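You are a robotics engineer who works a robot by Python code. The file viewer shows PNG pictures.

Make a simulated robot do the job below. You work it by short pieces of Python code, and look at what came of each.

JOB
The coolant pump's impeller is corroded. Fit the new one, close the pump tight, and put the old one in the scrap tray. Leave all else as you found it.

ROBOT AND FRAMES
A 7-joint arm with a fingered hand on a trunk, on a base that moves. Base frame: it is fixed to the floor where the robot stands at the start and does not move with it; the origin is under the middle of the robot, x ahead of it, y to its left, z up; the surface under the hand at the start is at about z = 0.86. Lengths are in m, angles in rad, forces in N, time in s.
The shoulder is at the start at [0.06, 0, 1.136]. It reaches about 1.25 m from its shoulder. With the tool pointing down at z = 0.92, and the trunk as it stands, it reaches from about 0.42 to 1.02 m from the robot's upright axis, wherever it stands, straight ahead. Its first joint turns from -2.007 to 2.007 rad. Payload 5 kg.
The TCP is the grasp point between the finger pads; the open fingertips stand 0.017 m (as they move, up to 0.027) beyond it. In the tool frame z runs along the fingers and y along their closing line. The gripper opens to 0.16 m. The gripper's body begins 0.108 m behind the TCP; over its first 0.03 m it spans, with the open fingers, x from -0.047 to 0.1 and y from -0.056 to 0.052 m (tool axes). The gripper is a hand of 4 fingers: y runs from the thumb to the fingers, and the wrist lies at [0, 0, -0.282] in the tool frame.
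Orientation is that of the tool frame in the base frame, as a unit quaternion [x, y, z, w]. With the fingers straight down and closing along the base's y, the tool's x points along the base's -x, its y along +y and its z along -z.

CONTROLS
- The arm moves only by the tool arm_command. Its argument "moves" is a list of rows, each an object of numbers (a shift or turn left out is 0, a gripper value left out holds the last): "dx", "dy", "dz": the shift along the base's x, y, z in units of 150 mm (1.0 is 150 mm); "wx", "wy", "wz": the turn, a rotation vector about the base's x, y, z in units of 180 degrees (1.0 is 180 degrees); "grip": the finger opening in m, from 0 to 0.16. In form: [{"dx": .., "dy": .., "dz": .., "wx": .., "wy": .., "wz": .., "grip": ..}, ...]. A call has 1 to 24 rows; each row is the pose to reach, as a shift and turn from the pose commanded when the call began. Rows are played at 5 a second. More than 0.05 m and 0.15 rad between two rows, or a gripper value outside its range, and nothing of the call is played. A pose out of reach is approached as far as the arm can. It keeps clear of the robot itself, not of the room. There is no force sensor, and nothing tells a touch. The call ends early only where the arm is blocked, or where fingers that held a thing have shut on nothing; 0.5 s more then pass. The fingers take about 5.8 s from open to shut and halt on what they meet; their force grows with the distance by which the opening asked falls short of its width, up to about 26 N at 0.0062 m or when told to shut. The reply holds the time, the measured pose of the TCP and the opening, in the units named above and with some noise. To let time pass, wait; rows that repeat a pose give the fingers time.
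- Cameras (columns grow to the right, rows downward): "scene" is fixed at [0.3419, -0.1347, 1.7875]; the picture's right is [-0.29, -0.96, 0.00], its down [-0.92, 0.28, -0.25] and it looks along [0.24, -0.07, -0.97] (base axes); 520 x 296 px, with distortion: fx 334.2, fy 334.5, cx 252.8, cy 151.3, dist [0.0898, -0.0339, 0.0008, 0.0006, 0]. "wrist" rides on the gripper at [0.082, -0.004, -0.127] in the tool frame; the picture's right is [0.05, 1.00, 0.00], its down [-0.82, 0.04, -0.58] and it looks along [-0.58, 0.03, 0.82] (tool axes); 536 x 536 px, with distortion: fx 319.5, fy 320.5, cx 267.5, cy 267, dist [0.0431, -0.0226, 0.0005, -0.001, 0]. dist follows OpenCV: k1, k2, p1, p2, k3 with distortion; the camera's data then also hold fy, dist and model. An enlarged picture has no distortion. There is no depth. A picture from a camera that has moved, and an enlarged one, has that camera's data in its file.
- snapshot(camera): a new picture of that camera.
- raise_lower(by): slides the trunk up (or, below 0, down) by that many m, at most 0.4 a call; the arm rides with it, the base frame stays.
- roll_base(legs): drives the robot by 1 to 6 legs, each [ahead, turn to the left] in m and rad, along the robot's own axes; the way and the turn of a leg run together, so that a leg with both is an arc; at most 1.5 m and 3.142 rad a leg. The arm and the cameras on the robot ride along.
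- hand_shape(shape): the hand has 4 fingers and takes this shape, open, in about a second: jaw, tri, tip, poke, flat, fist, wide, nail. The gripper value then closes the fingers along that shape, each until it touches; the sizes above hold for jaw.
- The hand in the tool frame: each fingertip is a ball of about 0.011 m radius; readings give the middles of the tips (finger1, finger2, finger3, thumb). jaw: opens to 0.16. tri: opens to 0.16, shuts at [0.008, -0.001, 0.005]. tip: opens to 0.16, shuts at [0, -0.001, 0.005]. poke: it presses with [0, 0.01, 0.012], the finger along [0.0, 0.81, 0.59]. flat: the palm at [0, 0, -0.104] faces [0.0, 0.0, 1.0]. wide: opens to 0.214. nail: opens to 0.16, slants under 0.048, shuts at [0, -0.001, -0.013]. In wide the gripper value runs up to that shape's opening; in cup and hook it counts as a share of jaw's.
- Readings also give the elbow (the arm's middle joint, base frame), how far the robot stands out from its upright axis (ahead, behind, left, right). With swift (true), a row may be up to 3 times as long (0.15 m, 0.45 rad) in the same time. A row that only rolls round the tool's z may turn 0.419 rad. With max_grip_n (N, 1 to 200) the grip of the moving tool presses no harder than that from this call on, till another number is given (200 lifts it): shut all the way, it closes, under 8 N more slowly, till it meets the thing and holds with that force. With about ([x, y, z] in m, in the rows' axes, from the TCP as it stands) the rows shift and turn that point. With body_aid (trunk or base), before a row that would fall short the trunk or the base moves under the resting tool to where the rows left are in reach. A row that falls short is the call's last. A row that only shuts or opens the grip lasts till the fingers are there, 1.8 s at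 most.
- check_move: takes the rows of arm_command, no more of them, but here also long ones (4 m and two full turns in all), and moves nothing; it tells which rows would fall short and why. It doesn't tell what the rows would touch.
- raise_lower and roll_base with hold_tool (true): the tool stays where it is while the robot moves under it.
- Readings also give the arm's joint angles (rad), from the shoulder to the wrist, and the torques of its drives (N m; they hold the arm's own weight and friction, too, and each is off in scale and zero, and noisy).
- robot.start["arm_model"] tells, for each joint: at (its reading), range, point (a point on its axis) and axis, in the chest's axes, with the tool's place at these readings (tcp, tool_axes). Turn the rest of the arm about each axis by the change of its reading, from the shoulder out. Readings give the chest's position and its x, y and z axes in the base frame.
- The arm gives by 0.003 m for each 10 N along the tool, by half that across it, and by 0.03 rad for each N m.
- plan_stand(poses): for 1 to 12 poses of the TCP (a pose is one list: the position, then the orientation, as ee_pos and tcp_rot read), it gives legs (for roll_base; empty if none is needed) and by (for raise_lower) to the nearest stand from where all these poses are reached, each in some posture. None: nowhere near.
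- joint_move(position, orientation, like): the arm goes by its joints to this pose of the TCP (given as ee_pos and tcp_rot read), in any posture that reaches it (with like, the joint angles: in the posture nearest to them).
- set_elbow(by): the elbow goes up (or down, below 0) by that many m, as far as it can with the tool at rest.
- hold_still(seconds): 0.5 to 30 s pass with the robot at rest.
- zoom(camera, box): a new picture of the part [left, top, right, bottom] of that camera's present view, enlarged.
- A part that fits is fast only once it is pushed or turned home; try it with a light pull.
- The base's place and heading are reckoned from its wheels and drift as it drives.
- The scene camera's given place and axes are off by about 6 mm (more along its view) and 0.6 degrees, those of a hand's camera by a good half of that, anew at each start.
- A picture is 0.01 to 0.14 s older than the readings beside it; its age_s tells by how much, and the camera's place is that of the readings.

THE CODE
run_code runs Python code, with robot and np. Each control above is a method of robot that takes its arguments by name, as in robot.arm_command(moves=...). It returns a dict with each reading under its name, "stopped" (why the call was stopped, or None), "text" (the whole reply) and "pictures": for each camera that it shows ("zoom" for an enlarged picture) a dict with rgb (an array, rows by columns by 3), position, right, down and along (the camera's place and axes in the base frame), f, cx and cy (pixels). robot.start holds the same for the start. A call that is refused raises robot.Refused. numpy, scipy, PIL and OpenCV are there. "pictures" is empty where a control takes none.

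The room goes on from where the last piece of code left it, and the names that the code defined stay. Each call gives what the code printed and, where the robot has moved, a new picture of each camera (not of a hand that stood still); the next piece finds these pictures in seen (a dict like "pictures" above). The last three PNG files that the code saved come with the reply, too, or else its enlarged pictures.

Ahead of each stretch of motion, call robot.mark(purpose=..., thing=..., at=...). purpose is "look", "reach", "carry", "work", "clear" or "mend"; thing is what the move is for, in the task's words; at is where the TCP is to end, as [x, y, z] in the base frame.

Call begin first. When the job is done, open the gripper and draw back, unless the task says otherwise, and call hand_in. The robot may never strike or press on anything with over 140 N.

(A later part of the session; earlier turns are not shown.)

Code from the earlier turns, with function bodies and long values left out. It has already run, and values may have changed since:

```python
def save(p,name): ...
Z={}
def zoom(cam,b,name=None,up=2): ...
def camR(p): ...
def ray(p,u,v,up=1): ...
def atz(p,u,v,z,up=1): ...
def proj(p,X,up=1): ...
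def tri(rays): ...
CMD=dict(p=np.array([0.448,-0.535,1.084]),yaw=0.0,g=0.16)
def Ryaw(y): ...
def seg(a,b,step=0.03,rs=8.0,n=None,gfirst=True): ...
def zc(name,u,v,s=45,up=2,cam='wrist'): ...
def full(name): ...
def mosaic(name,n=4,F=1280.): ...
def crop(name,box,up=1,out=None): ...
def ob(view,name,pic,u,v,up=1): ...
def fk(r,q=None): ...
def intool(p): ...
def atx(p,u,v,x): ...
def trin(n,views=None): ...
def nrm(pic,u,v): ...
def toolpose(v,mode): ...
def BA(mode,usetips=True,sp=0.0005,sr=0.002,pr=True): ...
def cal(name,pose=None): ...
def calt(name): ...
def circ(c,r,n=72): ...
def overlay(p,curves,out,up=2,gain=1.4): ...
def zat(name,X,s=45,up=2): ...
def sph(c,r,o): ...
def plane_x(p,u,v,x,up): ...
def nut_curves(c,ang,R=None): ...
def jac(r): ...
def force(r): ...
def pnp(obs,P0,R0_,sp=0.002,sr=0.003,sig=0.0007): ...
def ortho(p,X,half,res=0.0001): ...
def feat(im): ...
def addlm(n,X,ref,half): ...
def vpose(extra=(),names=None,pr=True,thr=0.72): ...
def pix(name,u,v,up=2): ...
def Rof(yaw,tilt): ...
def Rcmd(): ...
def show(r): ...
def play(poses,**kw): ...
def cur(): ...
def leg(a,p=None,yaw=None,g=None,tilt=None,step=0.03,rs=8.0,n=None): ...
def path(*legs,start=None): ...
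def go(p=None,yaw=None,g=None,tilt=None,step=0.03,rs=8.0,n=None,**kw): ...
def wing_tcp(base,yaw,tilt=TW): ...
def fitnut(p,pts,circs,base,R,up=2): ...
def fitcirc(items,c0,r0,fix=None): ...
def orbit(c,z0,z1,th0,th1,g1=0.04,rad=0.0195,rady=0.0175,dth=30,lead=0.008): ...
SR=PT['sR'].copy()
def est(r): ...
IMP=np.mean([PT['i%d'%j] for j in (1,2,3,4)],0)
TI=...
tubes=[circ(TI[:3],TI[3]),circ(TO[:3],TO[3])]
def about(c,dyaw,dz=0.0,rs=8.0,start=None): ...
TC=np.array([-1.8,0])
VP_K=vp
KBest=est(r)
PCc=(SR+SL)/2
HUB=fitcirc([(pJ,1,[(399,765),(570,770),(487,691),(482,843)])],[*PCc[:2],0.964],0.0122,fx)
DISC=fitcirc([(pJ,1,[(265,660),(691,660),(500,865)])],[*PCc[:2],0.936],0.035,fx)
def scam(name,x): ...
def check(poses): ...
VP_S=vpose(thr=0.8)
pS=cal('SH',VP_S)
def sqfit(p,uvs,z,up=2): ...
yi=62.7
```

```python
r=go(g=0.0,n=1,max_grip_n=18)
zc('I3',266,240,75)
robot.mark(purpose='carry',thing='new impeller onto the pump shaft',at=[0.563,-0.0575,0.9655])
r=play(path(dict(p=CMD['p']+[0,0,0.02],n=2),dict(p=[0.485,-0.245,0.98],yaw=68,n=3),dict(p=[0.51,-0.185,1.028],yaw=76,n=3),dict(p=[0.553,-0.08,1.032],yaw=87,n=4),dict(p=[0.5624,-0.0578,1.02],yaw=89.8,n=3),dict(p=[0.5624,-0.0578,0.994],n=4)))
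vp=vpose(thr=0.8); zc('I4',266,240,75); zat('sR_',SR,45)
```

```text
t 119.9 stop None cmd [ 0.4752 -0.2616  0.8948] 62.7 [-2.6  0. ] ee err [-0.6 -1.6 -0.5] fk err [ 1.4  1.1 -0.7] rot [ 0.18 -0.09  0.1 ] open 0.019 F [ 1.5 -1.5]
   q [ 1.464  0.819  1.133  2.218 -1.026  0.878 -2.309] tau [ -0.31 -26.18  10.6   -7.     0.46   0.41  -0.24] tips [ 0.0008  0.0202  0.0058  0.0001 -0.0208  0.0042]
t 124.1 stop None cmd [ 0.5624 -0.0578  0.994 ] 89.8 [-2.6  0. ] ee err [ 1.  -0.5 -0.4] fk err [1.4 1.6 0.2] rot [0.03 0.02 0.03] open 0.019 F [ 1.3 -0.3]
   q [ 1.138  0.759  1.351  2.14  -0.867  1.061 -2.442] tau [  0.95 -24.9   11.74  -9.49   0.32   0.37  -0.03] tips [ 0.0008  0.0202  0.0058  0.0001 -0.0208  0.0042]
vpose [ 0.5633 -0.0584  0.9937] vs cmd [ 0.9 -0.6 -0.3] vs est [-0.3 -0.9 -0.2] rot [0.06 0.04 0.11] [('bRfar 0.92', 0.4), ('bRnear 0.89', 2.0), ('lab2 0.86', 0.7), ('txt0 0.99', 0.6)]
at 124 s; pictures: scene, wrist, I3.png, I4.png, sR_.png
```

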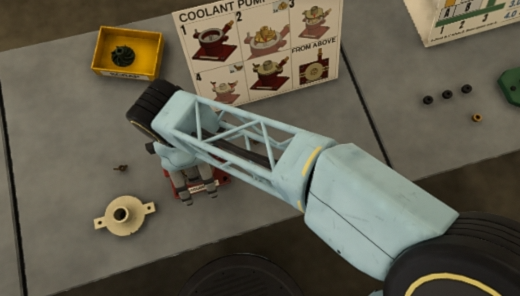

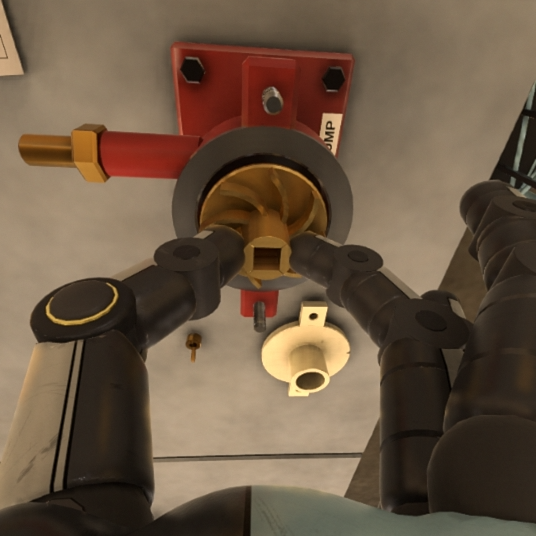

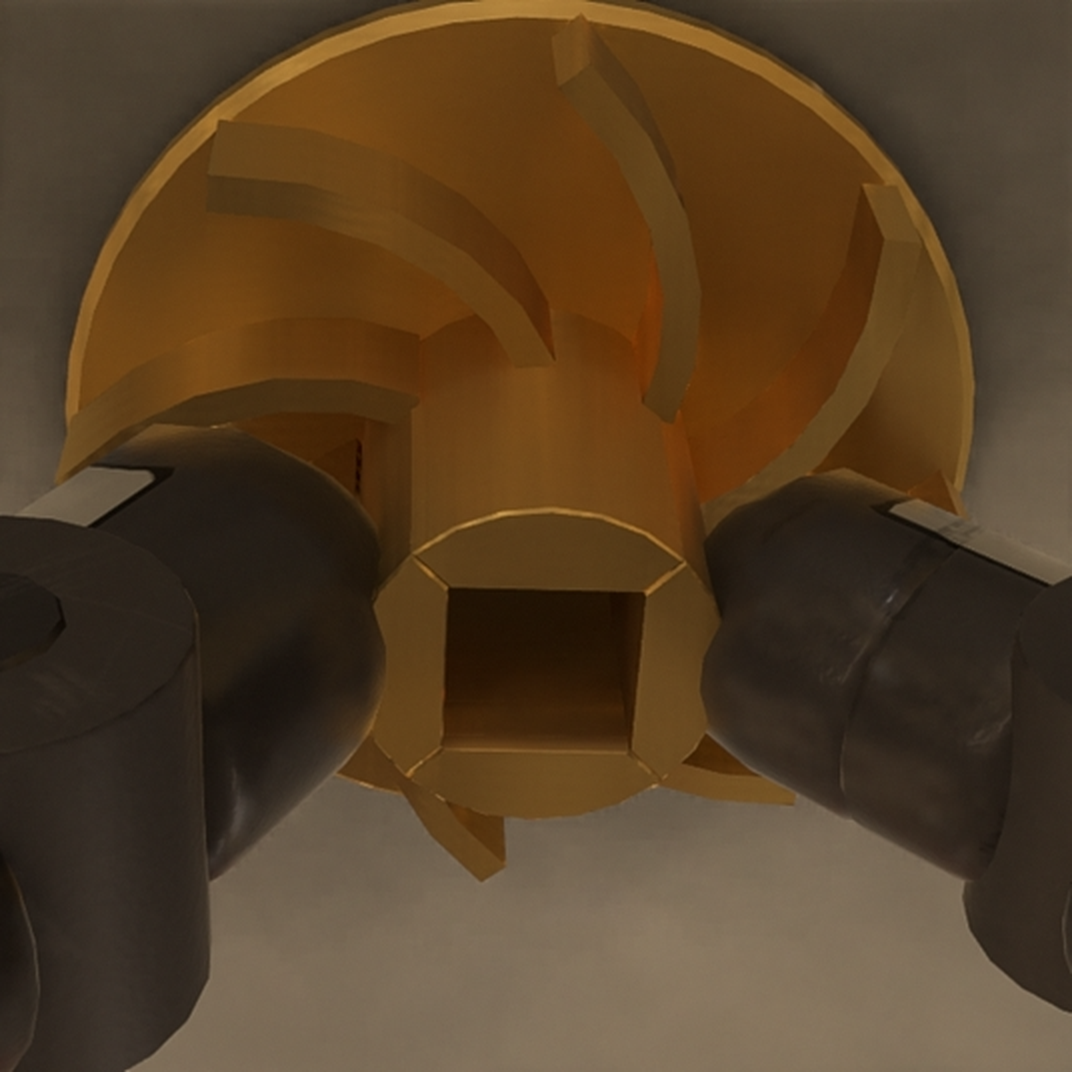

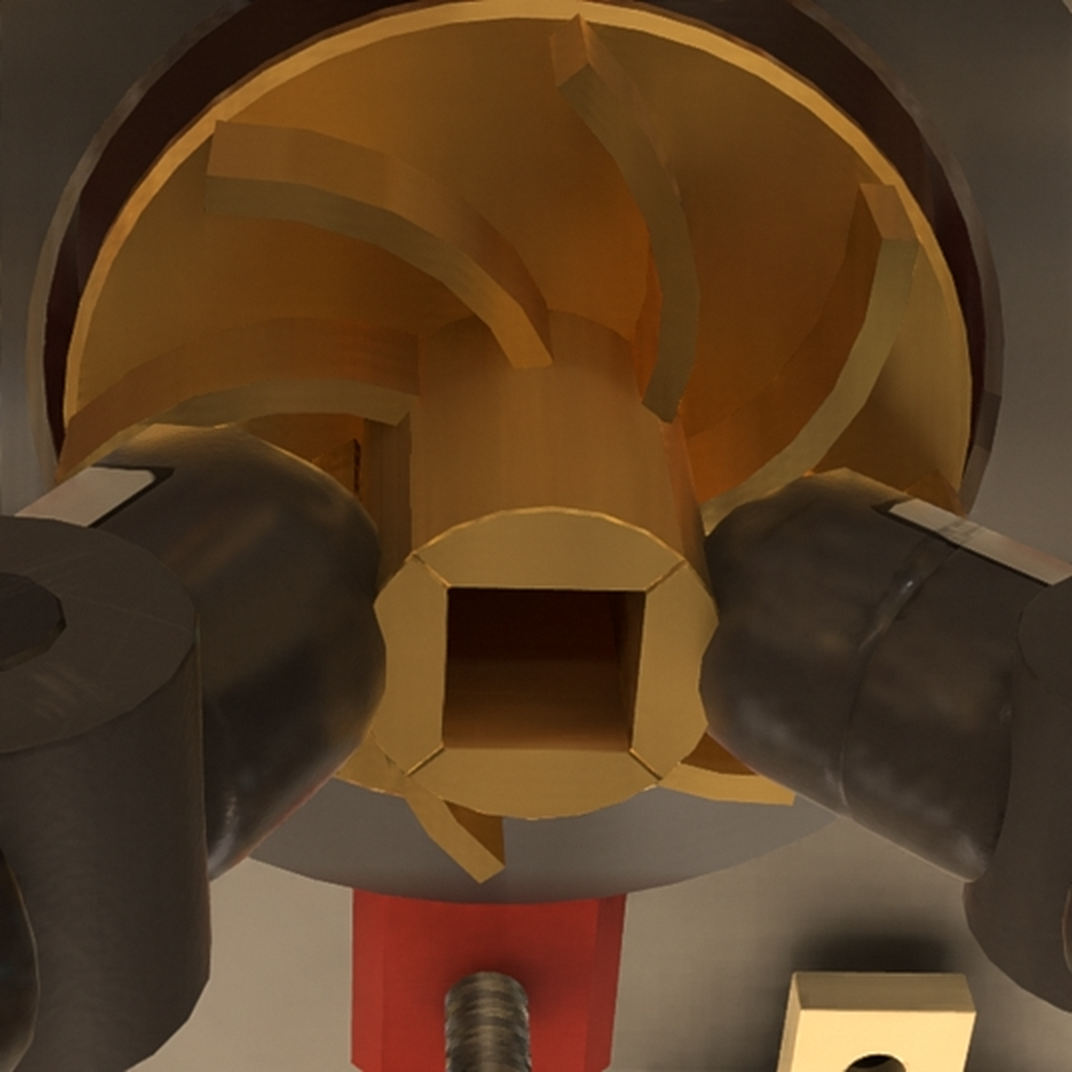

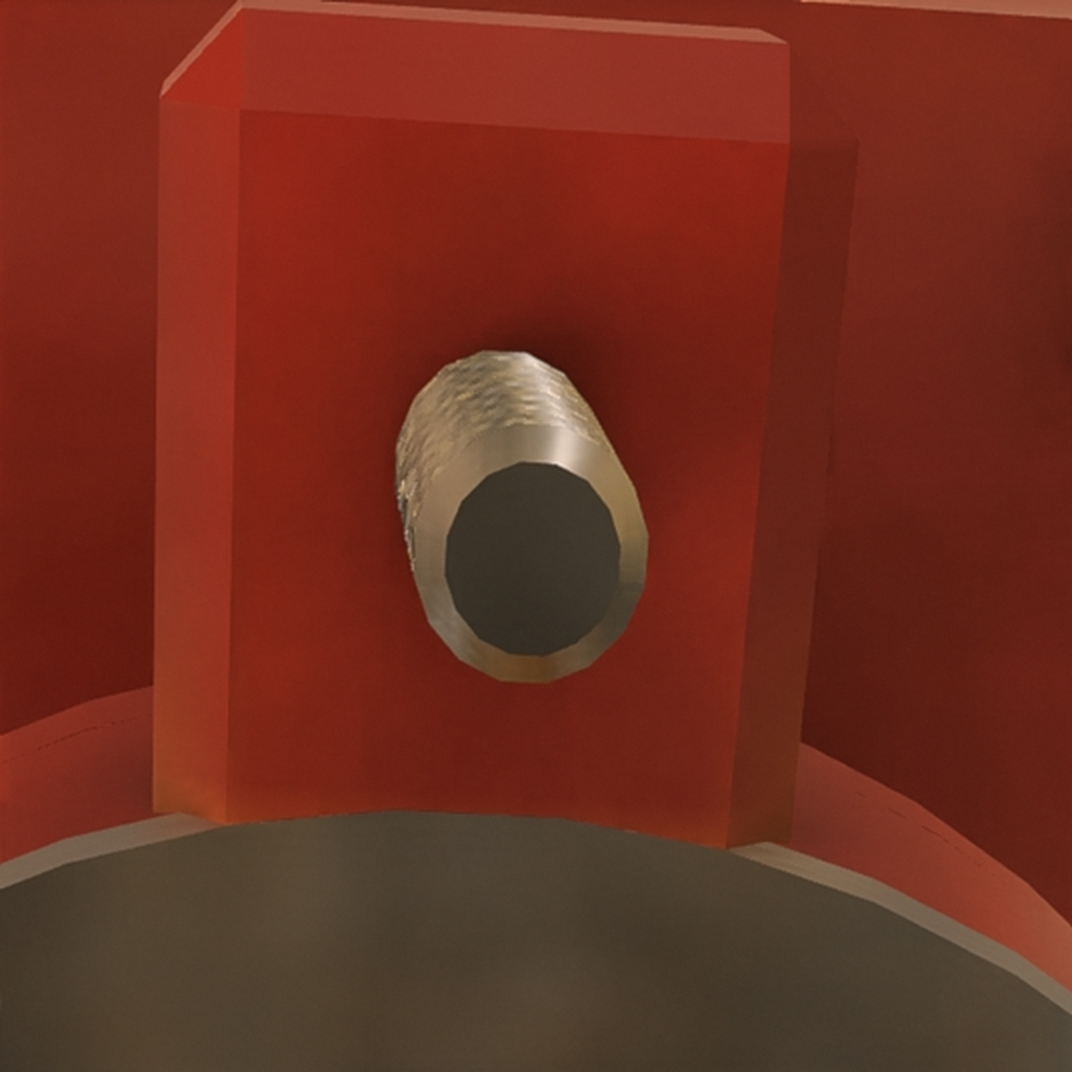

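```python
vp=vpose([(SR,pix('sR_',533,559))],thr=0.8); p=cal('I4',vp)
D=fitcirc([(p,2,[(64,400),(972,400),(200,128),(850,128),(110,235),(935,255)])],[0.563,-0.0575,0.964],0.0346,{3:(0.0347,0.00005)})
for z in (D[2]+0.03,0.9937,0.9945): sqfit(p,[(448,587),(646,592),(631,751),(442,747)],z)
```

```text
vpose [ 0.5634 -0.0583  0.9936] vs cmd [ 1.  -0.5 -0.4] vs est [-0.2 -0.8 -0.2] rot [-0.01  0.09  0.11] [('x', 0.1), ('bRfar 0.92', 0.4), ('bRnear 0.89', 2.0), ('lab2 0.86', 0.6), ('txt0 0.99', 0.5)]
circle [ 0.5632 -0.0581  0.9638  0.0347] rms mm 0.12
square z 0.993820042889664 centre [ 0.5629 -0.0583  0.9938] deg -0.36 [-0.4 -0.2 -0.5 -0.3] side 0.0128
square z 0.9937 centre [ 0.5629 -0.0582  0.9937] deg -0.36 [-0.4 -0.2 -0.5 -0.3] side 0.0128
square z 0.9945 centre [ 0.563  -0.0588  0.9945] deg -0.36 [-0.4 -0.2 -0.5 -0.3] side 0.0127
at 124 s; pictures: 513_zoom.png, 514_zoom.png, 515_zoom.png
```

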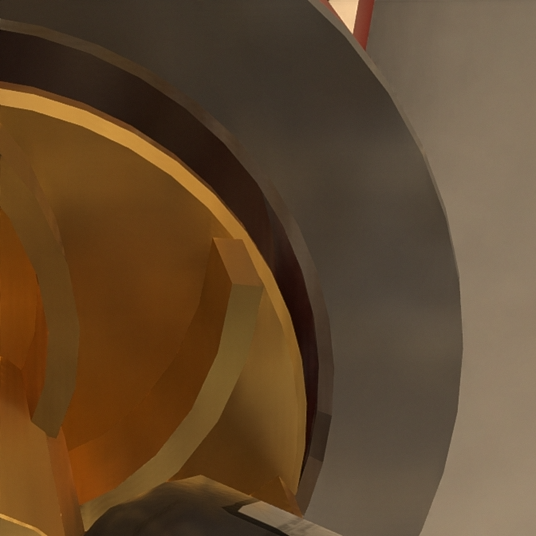

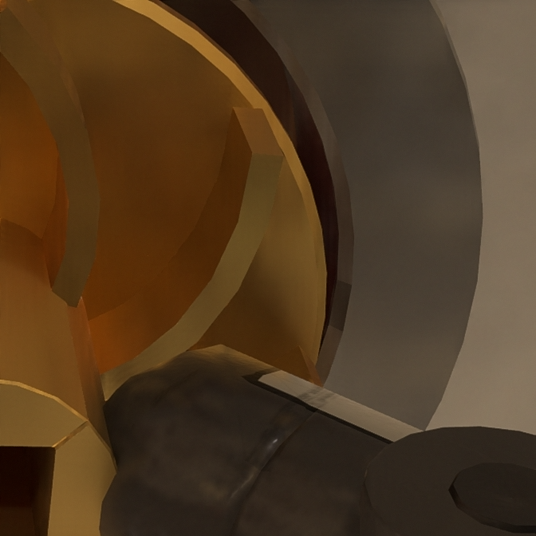

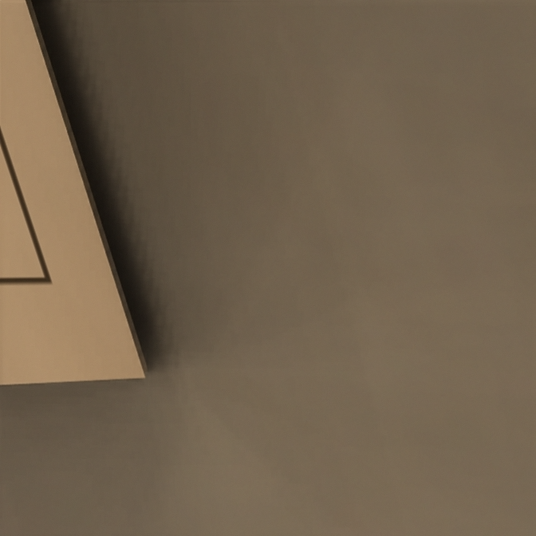

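```python
r=go([0.5622,-0.0573,0.979],n=6)
vp=vpose(thr=0.8); zc('I4',266,240,75)
```

```text
t 125.8 stop None cmd [ 0.5622 -0.0573  0.979 ] 89.8 [-2.6  0. ] ee err [1.6 1.7 0.7] fk err [2.  1.8 0.4] rot [-0.03 -0.06  0.04] open 0.019 F [ 0.9 -0.4]
   q [ 1.117  0.77   1.321  2.15  -0.894  1.037 -2.423] tau [ -1.43 -24.91  11.71  -9.2    0.26   0.26  -0.05] tips [ 0.0008  0.0202  0.0058  0.0001 -0.0208  0.0042]
vpose [ 0.5626 -0.057   0.9787] vs cmd [ 0.4  0.3 -0.3] vs est [-1.4 -1.5 -0.9] rot [-0.   -0.04  0.13] [('bRfar 0.90', 0.5), ('bRnear 0.88', 2.7), ('lab2 0.86', 0.5), ('txt0 1.00', 0.7)]
at 126 s; pictures: scene, wrist, I4.png
```

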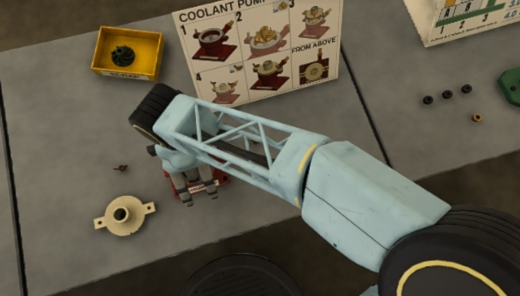

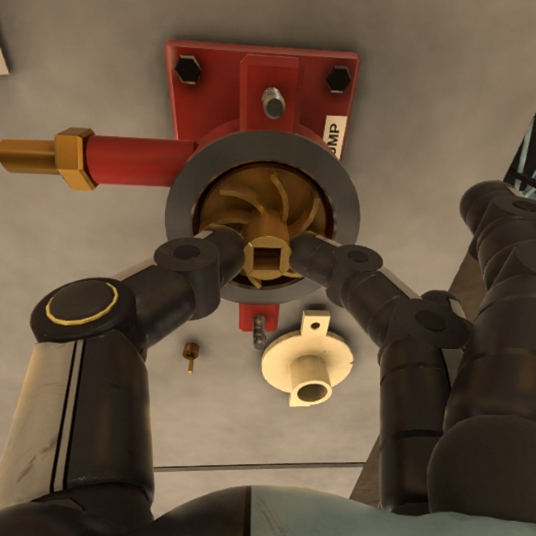

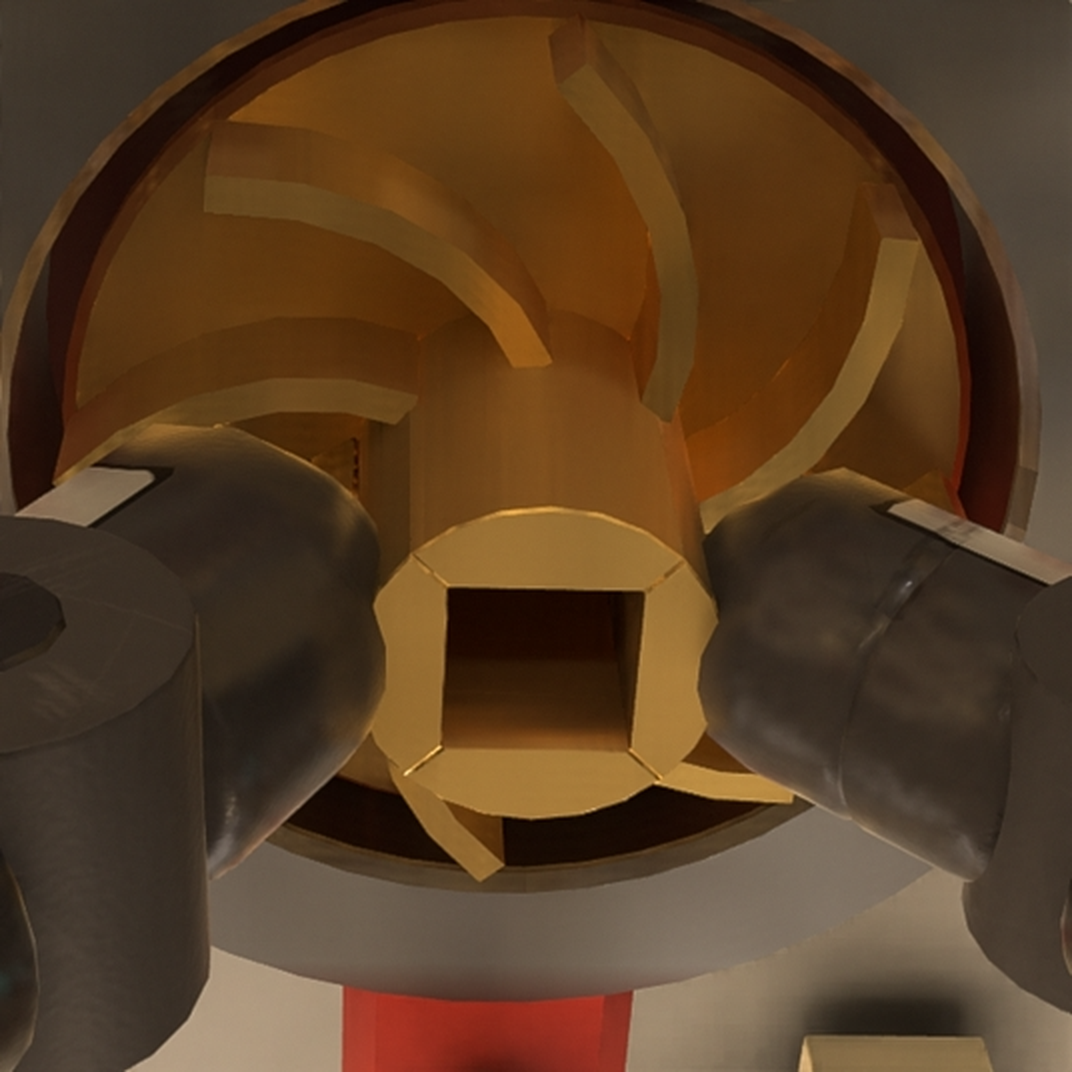

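```python
robot.mark(purpose='work',thing='new impeller: press it home',at=[0.563,-0.0575,0.9655])
r=go([0.5623,-0.0575,0.9615],n=6)
vp=vpose(thr=0.8); zc('I4',266,240,75); overlay(cal('I4',vp),[circ(HUB[:3],0.0122),circ(DISC[:3],0.0346)],'I4',2,1.5)
```

```text
t 127.1 stop None cmd [ 0.5623 -0.0575  0.9615] 89.8 [-2.6  0. ] ee err [ 0.9 -0.2  3.9] fk err [1.1 1.4 4.1] rot [-0.04 -0.15  0.06] open 0.0191 F [ 2.9 -1.2]
   q [ 1.101  0.782  1.293  2.159 -0.918  1.016 -2.409] tau [ -0.51 -22.47   8.06  -4.84   0.72   0.53  -0.1 ] tips [ 0.0008  0.0202  0.0058  0.0001 -0.0208  0.0042]
vpose [ 0.5628 -0.058   0.9653] vs cmd [ 0.5 -0.5  3.8] vs est [-0.5 -0.9 -0.2] rot [-0.   -0.13  0.14] [('bRfar 0.91', 0.4), ('bRnear 0.88', 2.2), ('lab2 0.87', 0.6), ('txt0 1.00', 0.6)]
at 127 s; pictures: scene, wrist, I4.png
```

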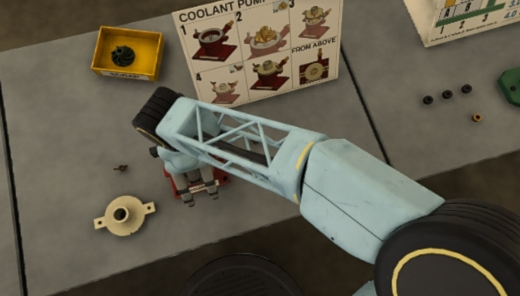

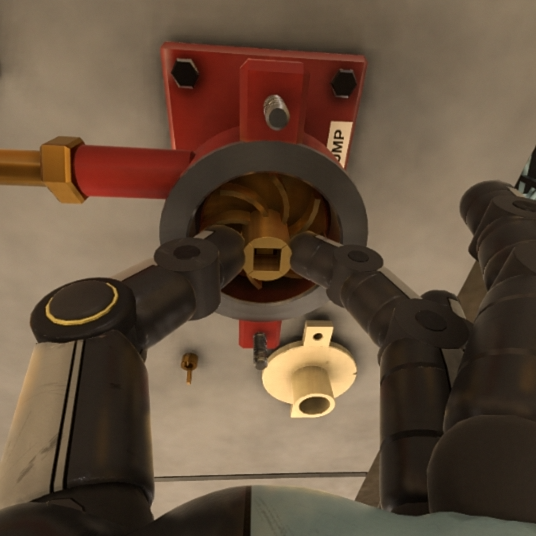

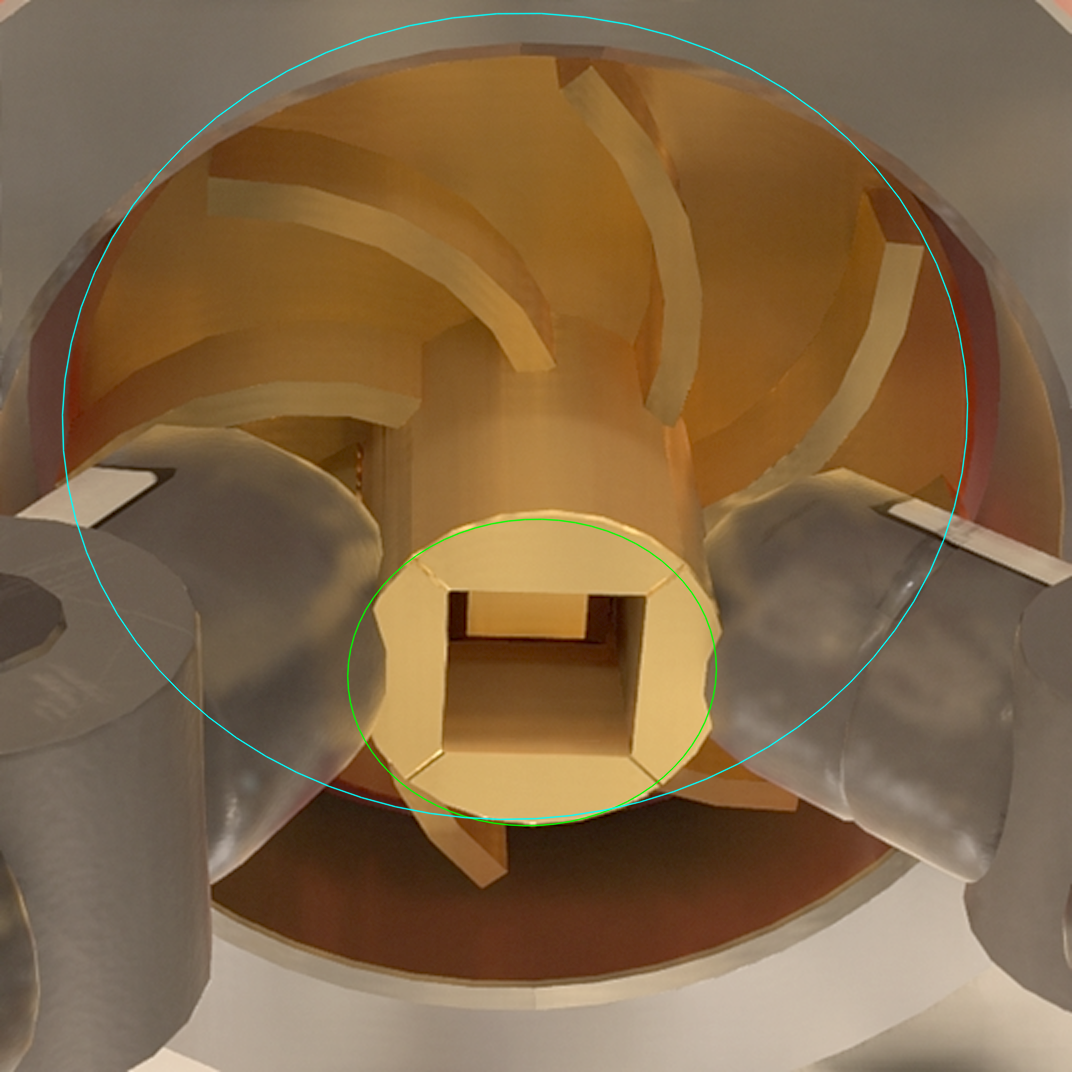

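```python
robot.mark(purpose='work',thing='new impeller: light pull to check its seat',at=[0.563,-0.0575,0.9665])
r=go([0.5624,-0.0576,0.9675],n=3)
vp=vpose(thr=0.8); zc('I5',266,240,75); overlay(cal('I5',vp),[circ(HUB[:3],0.0122),circ(DISC[:3],0.0346)],'I5',2,1.5)
```

```text
t 128.0 stop None cmd [ 0.5624 -0.0576  0.9675] 89.8 [-2.6  0. ] ee err [ 0.1 -0.5 -0.5] fk err [ 1.1  1.1 -0.7] rot [0.   0.02 0.01] open 0.0192 F [ 1.3 -0. ]
   q [ 1.103  0.78   1.295  2.157 -0.913  1.019 -2.412] tau [  0.6  -24.93  12.64  -9.48   0.27   0.42  -0.02] tips [ 0.0008  0.0202  0.0058  0.0001 -0.0208  0.0042]
vpose [ 0.5627 -0.0581  0.9663] vs cmd [ 0.3 -0.5 -1.2] vs est [-0.2 -0.6 -0.6] rot [0.04 0.03 0.11] [('bRfar 0.91', 0.5), ('bRnear 0.89', 2.7), ('lab2 0.86', 0.5), ('txt0 1.00', 0.7)]
at 128 s; pictures: scene, wrist, I5.png
```

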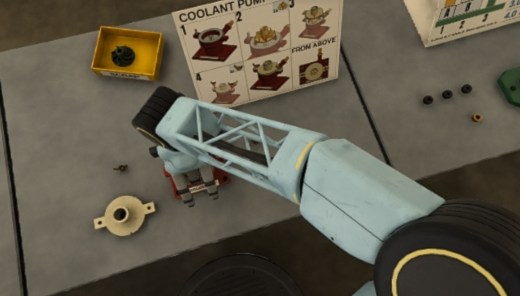

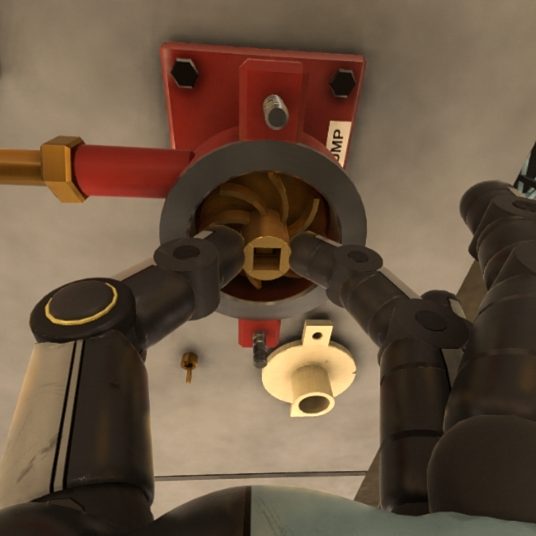

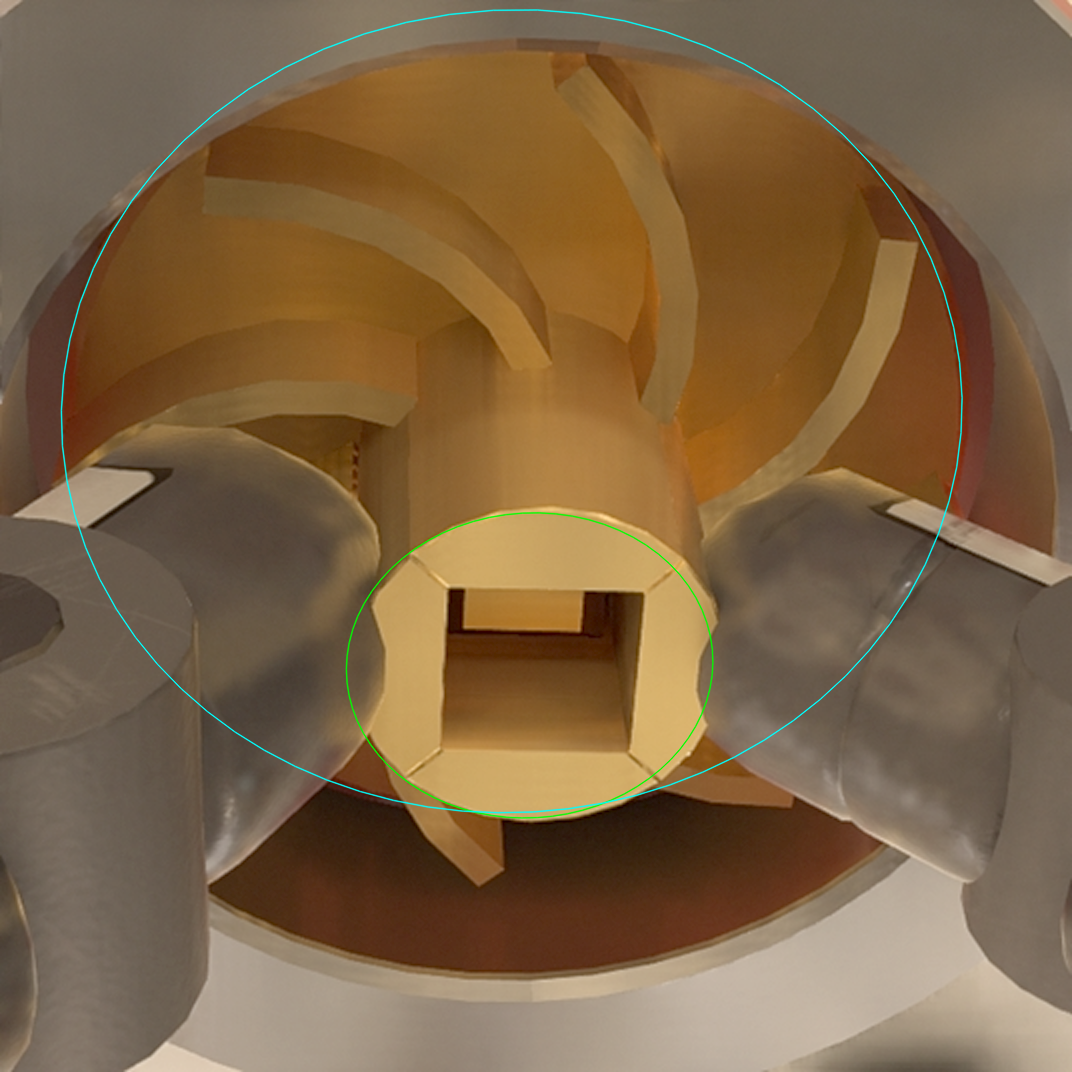

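```python
r=go([0.5624,-0.0576,0.970],n=2)
vp=vpose(thr=0.8); zc('I5',266,240,75); overlay(cal('I5',vp),[circ(HUB[:3],0.0122),circ(DISC[:3],0.0346)],'I5',2,1.5)
```

```text
t 128.7 stop None cmd [ 0.5624 -0.0576  0.97  ] 89.8 [-2.6  0. ] ee err [ 1.2 -0.9  0.3] fk err [1.3 1.7 0.5] rot [0.05 0.01 0.04] open 0.0192 F [ 1.6 -0.6]
   q [ 1.107  0.777  1.302  2.155 -0.906  1.023 -2.417] tau [ -0.42 -25.21  11.66  -9.21   0.4    0.38  -0.11] tips [ 0.0008  0.0202  0.0058  0.0001 -0.0208  0.0042]
vpose [ 0.5631 -0.0581  0.9701] vs cmd [ 0.7 -0.5  0.1] vs est [-0.5 -0.6 -0.2] rot [0.08 0.02 0.14] [('bRfar 0.91', 0.4), ('bRnear 0.89', 2.6), ('lab2 0.86', 1.0), ('txt0 0.99', 0.3)]
at 129 s; pictures: scene, wrist, I5.png
```

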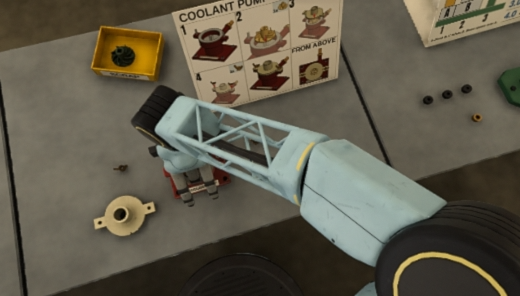

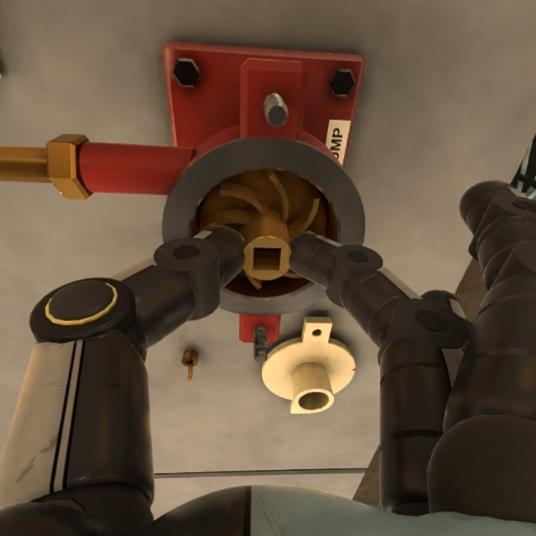

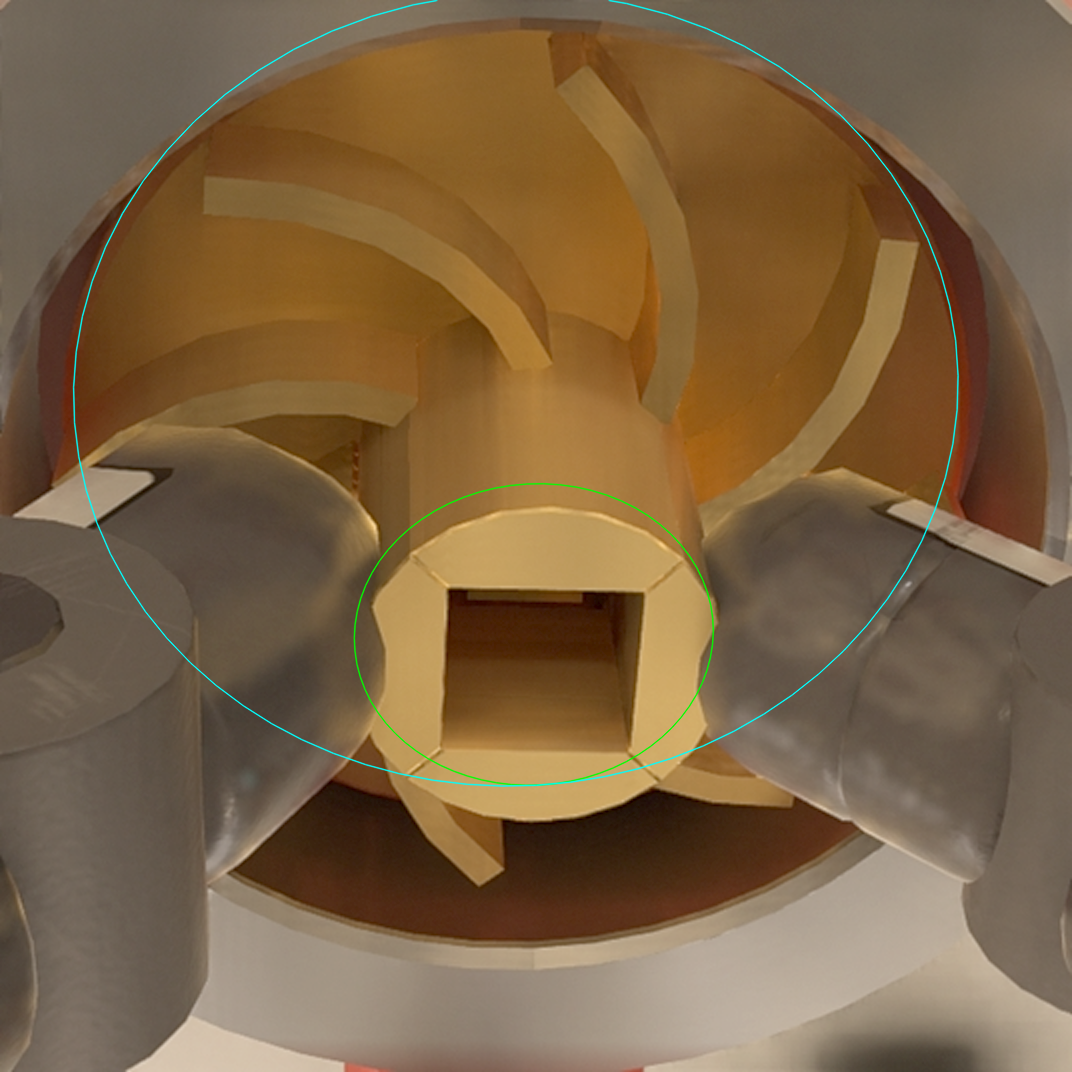

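```python
robot.mark(purpose='work',thing='new impeller: lift clear and press home again',at=[0.563,-0.0575,0.9655])
r=play(path(dict(p=[0.5622,-0.0574,0.992],n=4)),max_grip_n=25)
vp=vpose(thr=0.8); zc('I4',266,240,75)
if np.linalg.norm(vp[0][:2]-[0.563,-0.0576])<0.0013:
    r=play(path(dict(p=[0.5622,-0.0574,0.979],n=4)))
    if abs(r['ee_pos'][2]-0.979)<0.002:
        r=play(path(dict(p=[0.5624,-0.0574,0.967],n=3),dict(p=[0.5624,-0.0574,0.9565],n=4)))
vp=vpose(thr=0.8); zc('I5',266,240,75); overlay(cal('I5',vp),[circ(HUB[:3],0.0122),circ(DISC[:3],0.0346)],'I5',2,1.5)
```

```text
t 130.0 stop None cmd [ 0.5622 -0.0574  0.992 ] 89.8 [-2.6  0. ] ee err [ 0.8 -0.2 -0.2] fk err [1.3 2.1 0.6] rot [ 0.03 -0.03 -0.04] open 0.0191 F [ 1.4 -0.1]
   q [ 1.136  0.763  1.351  2.143 -0.874  1.059 -2.435] tau [  0.1  -24.56  12.36  -8.55   0.29   0.44  -0.11] tips [ 0.0008  0.0202  0.0058  0.0001 -0.0208  0.0042]
vpose [ 0.5628 -0.0579  0.9924] vs cmd [ 0.6 -0.5  0.4] vs est [-0.5 -1.2  0.3] rot [ 0.04 -0.02  0.11] [('bRfar 0.92', 0.5), ('bRnear 0.89', 2.5), ('lab2 0.87', 0.7), ('txt0 1.00', 0.5)]
t 131.1 stop None cmd [ 0.5622 -0.0574  0.979 ] 89.8 [-2.6  0. ] ee err [1.2 0.4 0.4] fk err [1.7 2.2 1.1] rot [ 0.04 -0.09  0.03] open 0.0191 F [0.7 0.1]
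   q [ 1.119  0.773  1.325  2.15  -0.895  1.04  -2.421] tau [  0.43 -25.15  11.67  -9.34   0.14   0.33  -0.17] tips [-0.0002  0.0186  0.0062  0.0001 -0.0208  0.0042]
t 132.8 stop None cmd [ 0.5624 -0.0574  0.9565] 89.8 [-2.6  0. ] ee err [ 0.5 -0.4  7.8] fk err [1.2 1.1 8.7] rot [-0.2  -0.35  0.12] open 0.0204 F [ 0.8 -2.5]
   q [ 1.096  0.785  1.29   2.159 -0.927  1.014 -2.402] tau [ -0.84 -18.4    6.13  -1.85   0.62  -0.14  -0.12] tips [-0.0004  0.0203  0.0059 -0.0004 -0.0213  0.0031]
vpose [ 0.5634 -0.0578  0.9645] vs cmd [ 1.  -0.4  8. ] vs est [ 0.2 -0.6 -0.2] rot [-0.16 -0.33  0.14] [('bRfar 0.91', 0.4), ('bRnear 0.88', 2.1), ('lab2 0.87', 0.6), ('txt0 1.00', 0.8)]
at 133 s; pictures: scene, wrist, I4.png, I5.png
```

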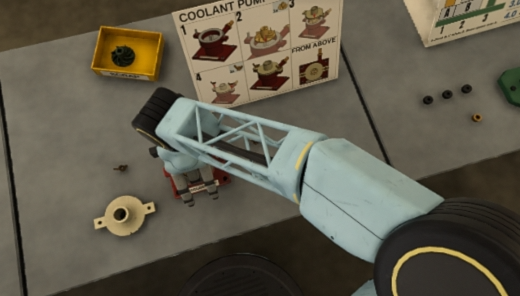

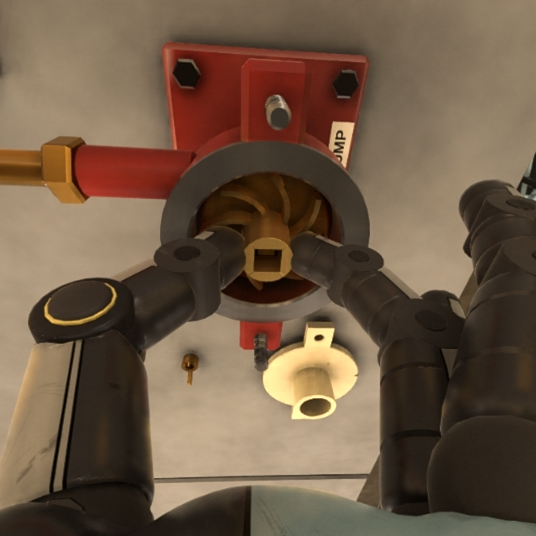

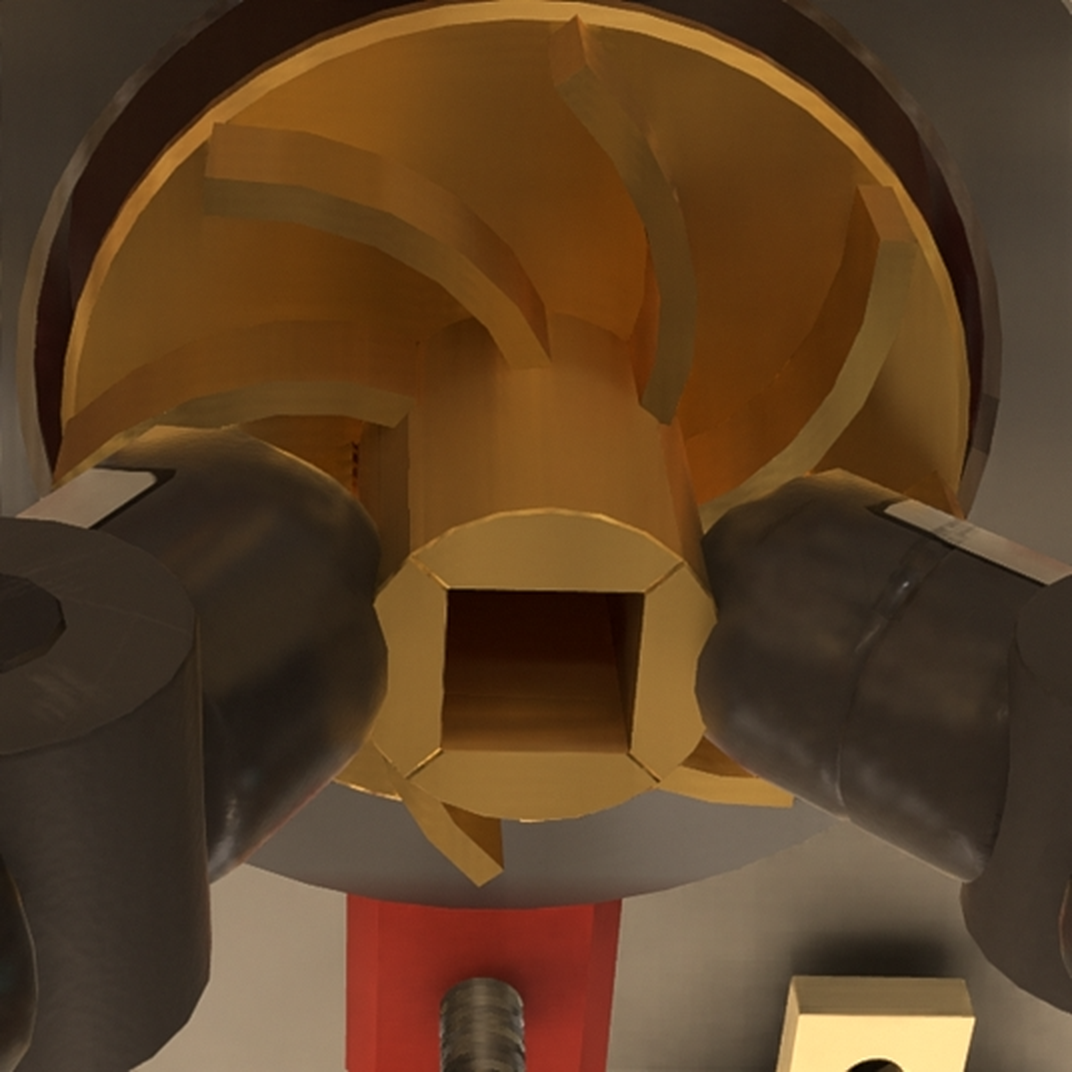

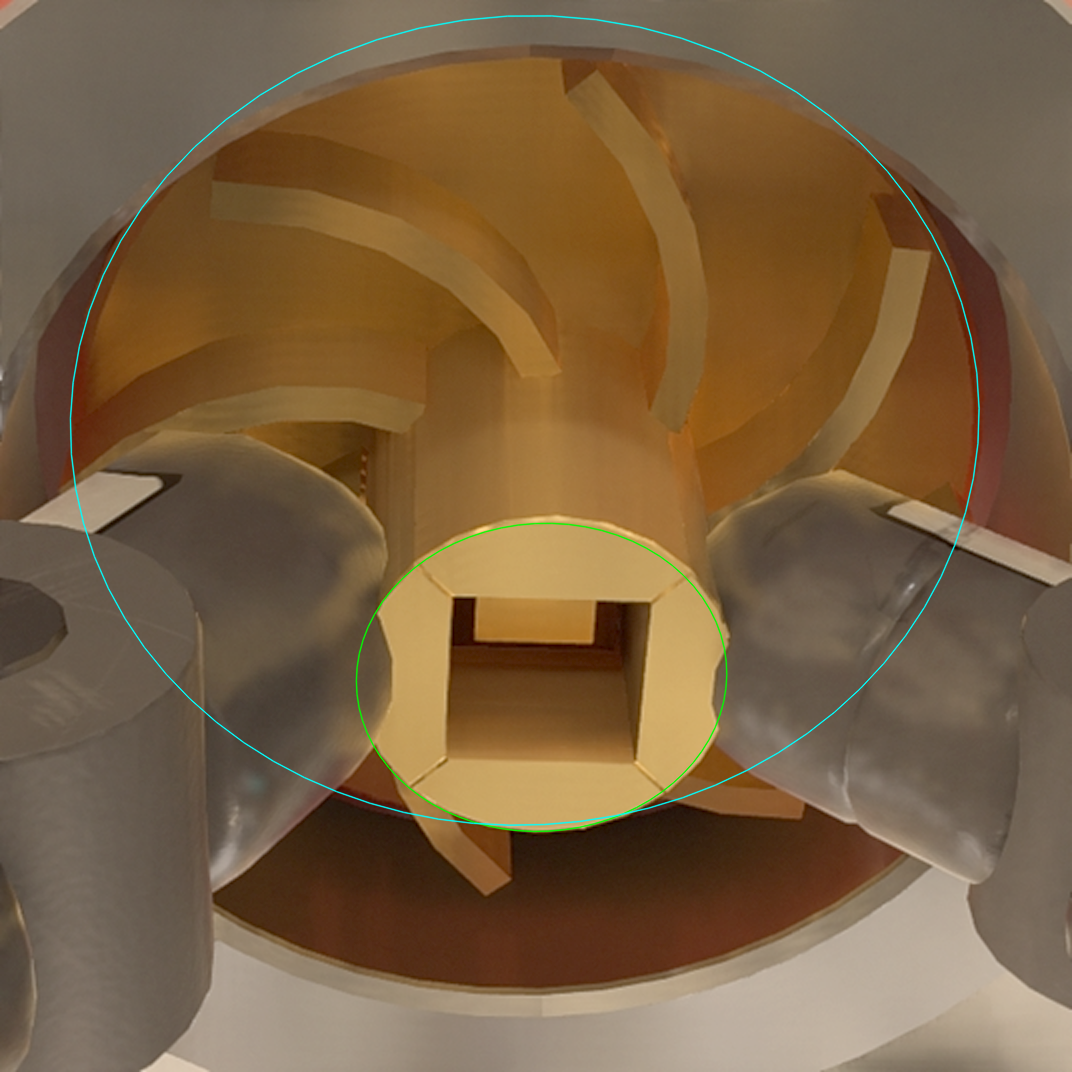

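```python
robot.mark(purpose='clear',thing='new impeller',at=[0.563,-0.058,1.005])
r=play(path(dict(p=[0.5622,-0.0575,0.965],n=2),dict(g=0.030,n=1)))
r=play(path(dict(p=[0.5622,-0.0576,0.974],g=0.034,n=3),dict(p=[0.5627,-0.058,1.005],g=0.04,n=3)))
vp=vpose(thr=0.8); zat('J2',HUB[:3],45); overlay(cal('J2',vp),[circ(HUB[:3],0.0122),circ(DISC[:3],0.0346)],'J2',2,1.5)
```

```text
t 134.6 stop None cmd [ 0.5622 -0.0575  0.965 ] 89.8 [-2.6  0. ] ee err [ 0.6 -0.7  1. ] fk err [ 0.4  1.  -0.2] rot [-0.03 -0.02  0.1 ] open 0.0291 F [ 1.  -0.3]
   q [ 1.103  0.784  1.295  2.159 -0.916  1.019 -2.409] tau [  0.73 -25.06  12.88  -7.99   0.27   0.31  -0.18] tips [ 0.0007  0.0248  0.0057 -0.0001 -0.0266  0.0042]
t 136.2 stop None cmd [ 0.5627 -0.058   1.005 ] 89.8 [-2.6  0. ] ee err [ 0.4 -0.6  1. ] fk err [ 1.1  2.  -0.3] rot [-0.09 -0.1   0.09] open 0.0396 F [ 1.3 -0.2]
   q [ 1.148  0.744  1.368  2.133 -0.846  1.073 -2.457] tau [ -0.22 -24.26  11.26  -8.91   0.3    0.39  -0.05] tips [ 0.0004  0.03    0.0062 -0.0003 -0.0327  0.0038]
vpose [ 0.563  -0.0581  1.0057] vs cmd [ 0.3 -0.1  0.7] vs est [-0.4 -0.6  0.2] rot [-0.05 -0.08  0.18] [('bRfar 0.92', 0.3), ('bRnear 0.88', 2.2), ('lab2 0.87', 0.8), ('txt0 1.00', 0.6), ('k1 0.83', 0.1)]
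at 136 s; pictures: scene, wrist, J2.png
```

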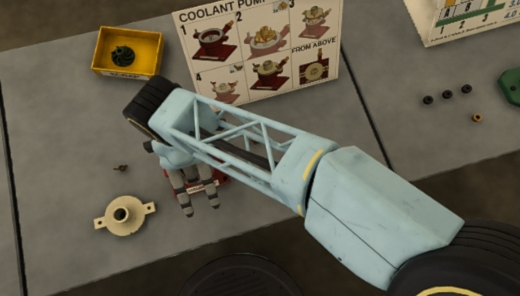

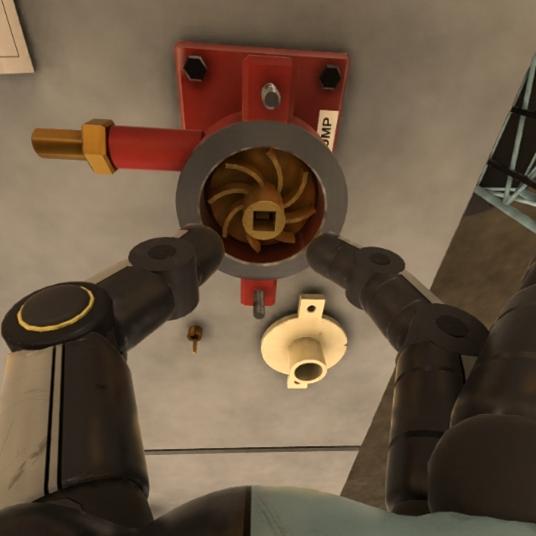

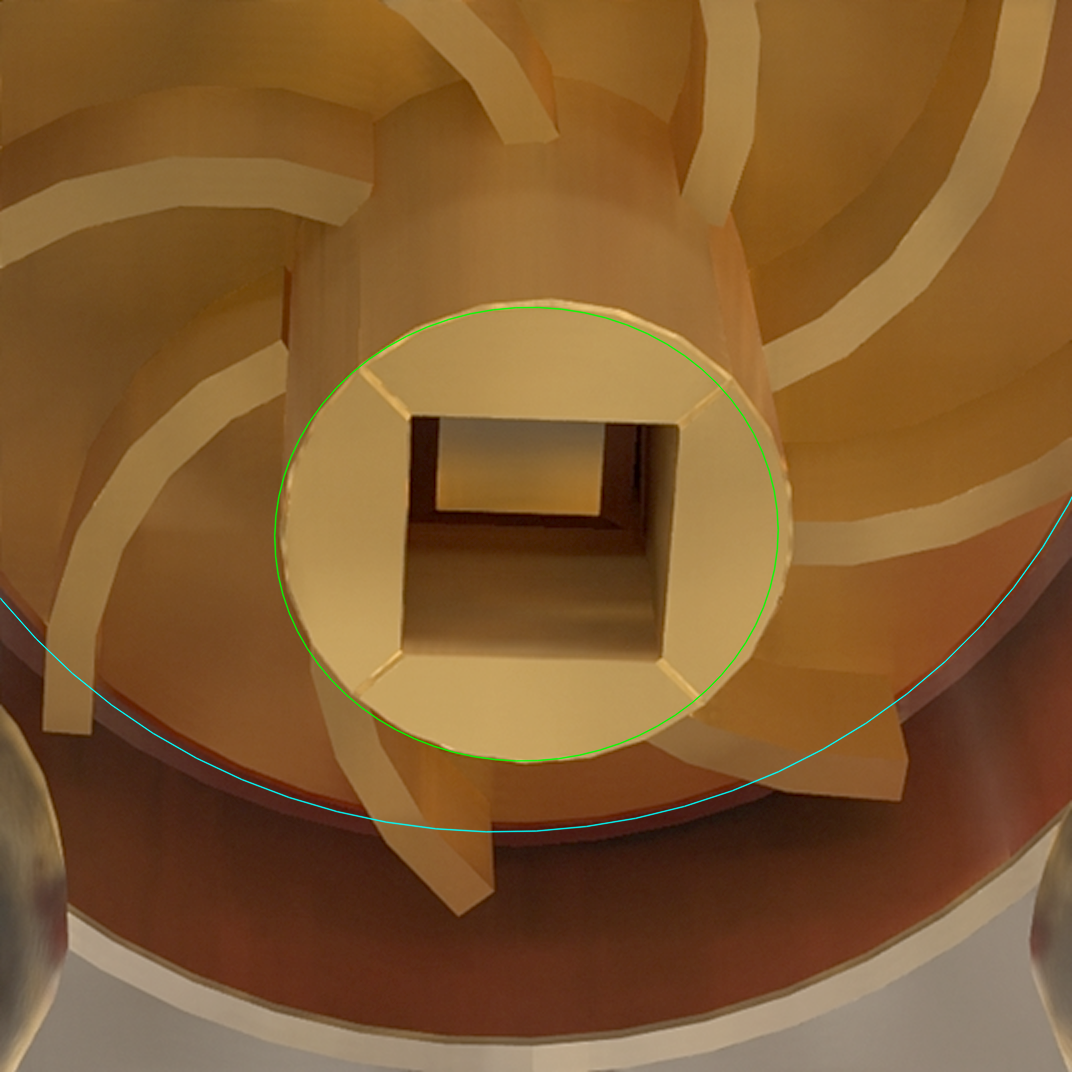

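```python
dK=KBest[0]-VP_K[0]; TB=TI[:3]+dK; print(TB)
robot.mark(purpose='reach',thing='pump cover, by its inlet tube',at=[TB[0],TB[1],0.8997])
r=play(path(dict(p=[0.55,-0.01,1.018],g=0.056,tilt=[-2.3,0],n=2),dict(p=[0.515,0.10,1.005],yaw=90,tilt=TC,n=4),dict(p=[0.502,0.15,0.965],n=2),dict(p=[TB[0]-0.0012,TB[1]-0.0003,0.932],n=3)))
zat('F',TB,70); overlay(cal('F'),[t+dK for t in tubes],'F')
```

```text
[0.5016 0.1581 0.9068]
t 138.9 stop None cmd [0.5004 0.1578 0.932 ] 90.0 [-1.8  0. ] ee err [ 0.7 -0.9  1.5] fk err [ 0.1  0.7 -0. ] rot [0.06 0.09 0.09] open 0.0554 F [ 0.7 -0.1]
   q [ 0.642  0.714  1.208  2.276 -0.922  0.852 -1.941] tau [  0.99 -23.48  10.17  -8.54   0.2    0.2   -0.22] tips [-0.0002  0.0383  0.0076 -0.0001 -0.0402  0.0053]
at 139 s; pictures: scene, wrist, F.png
```

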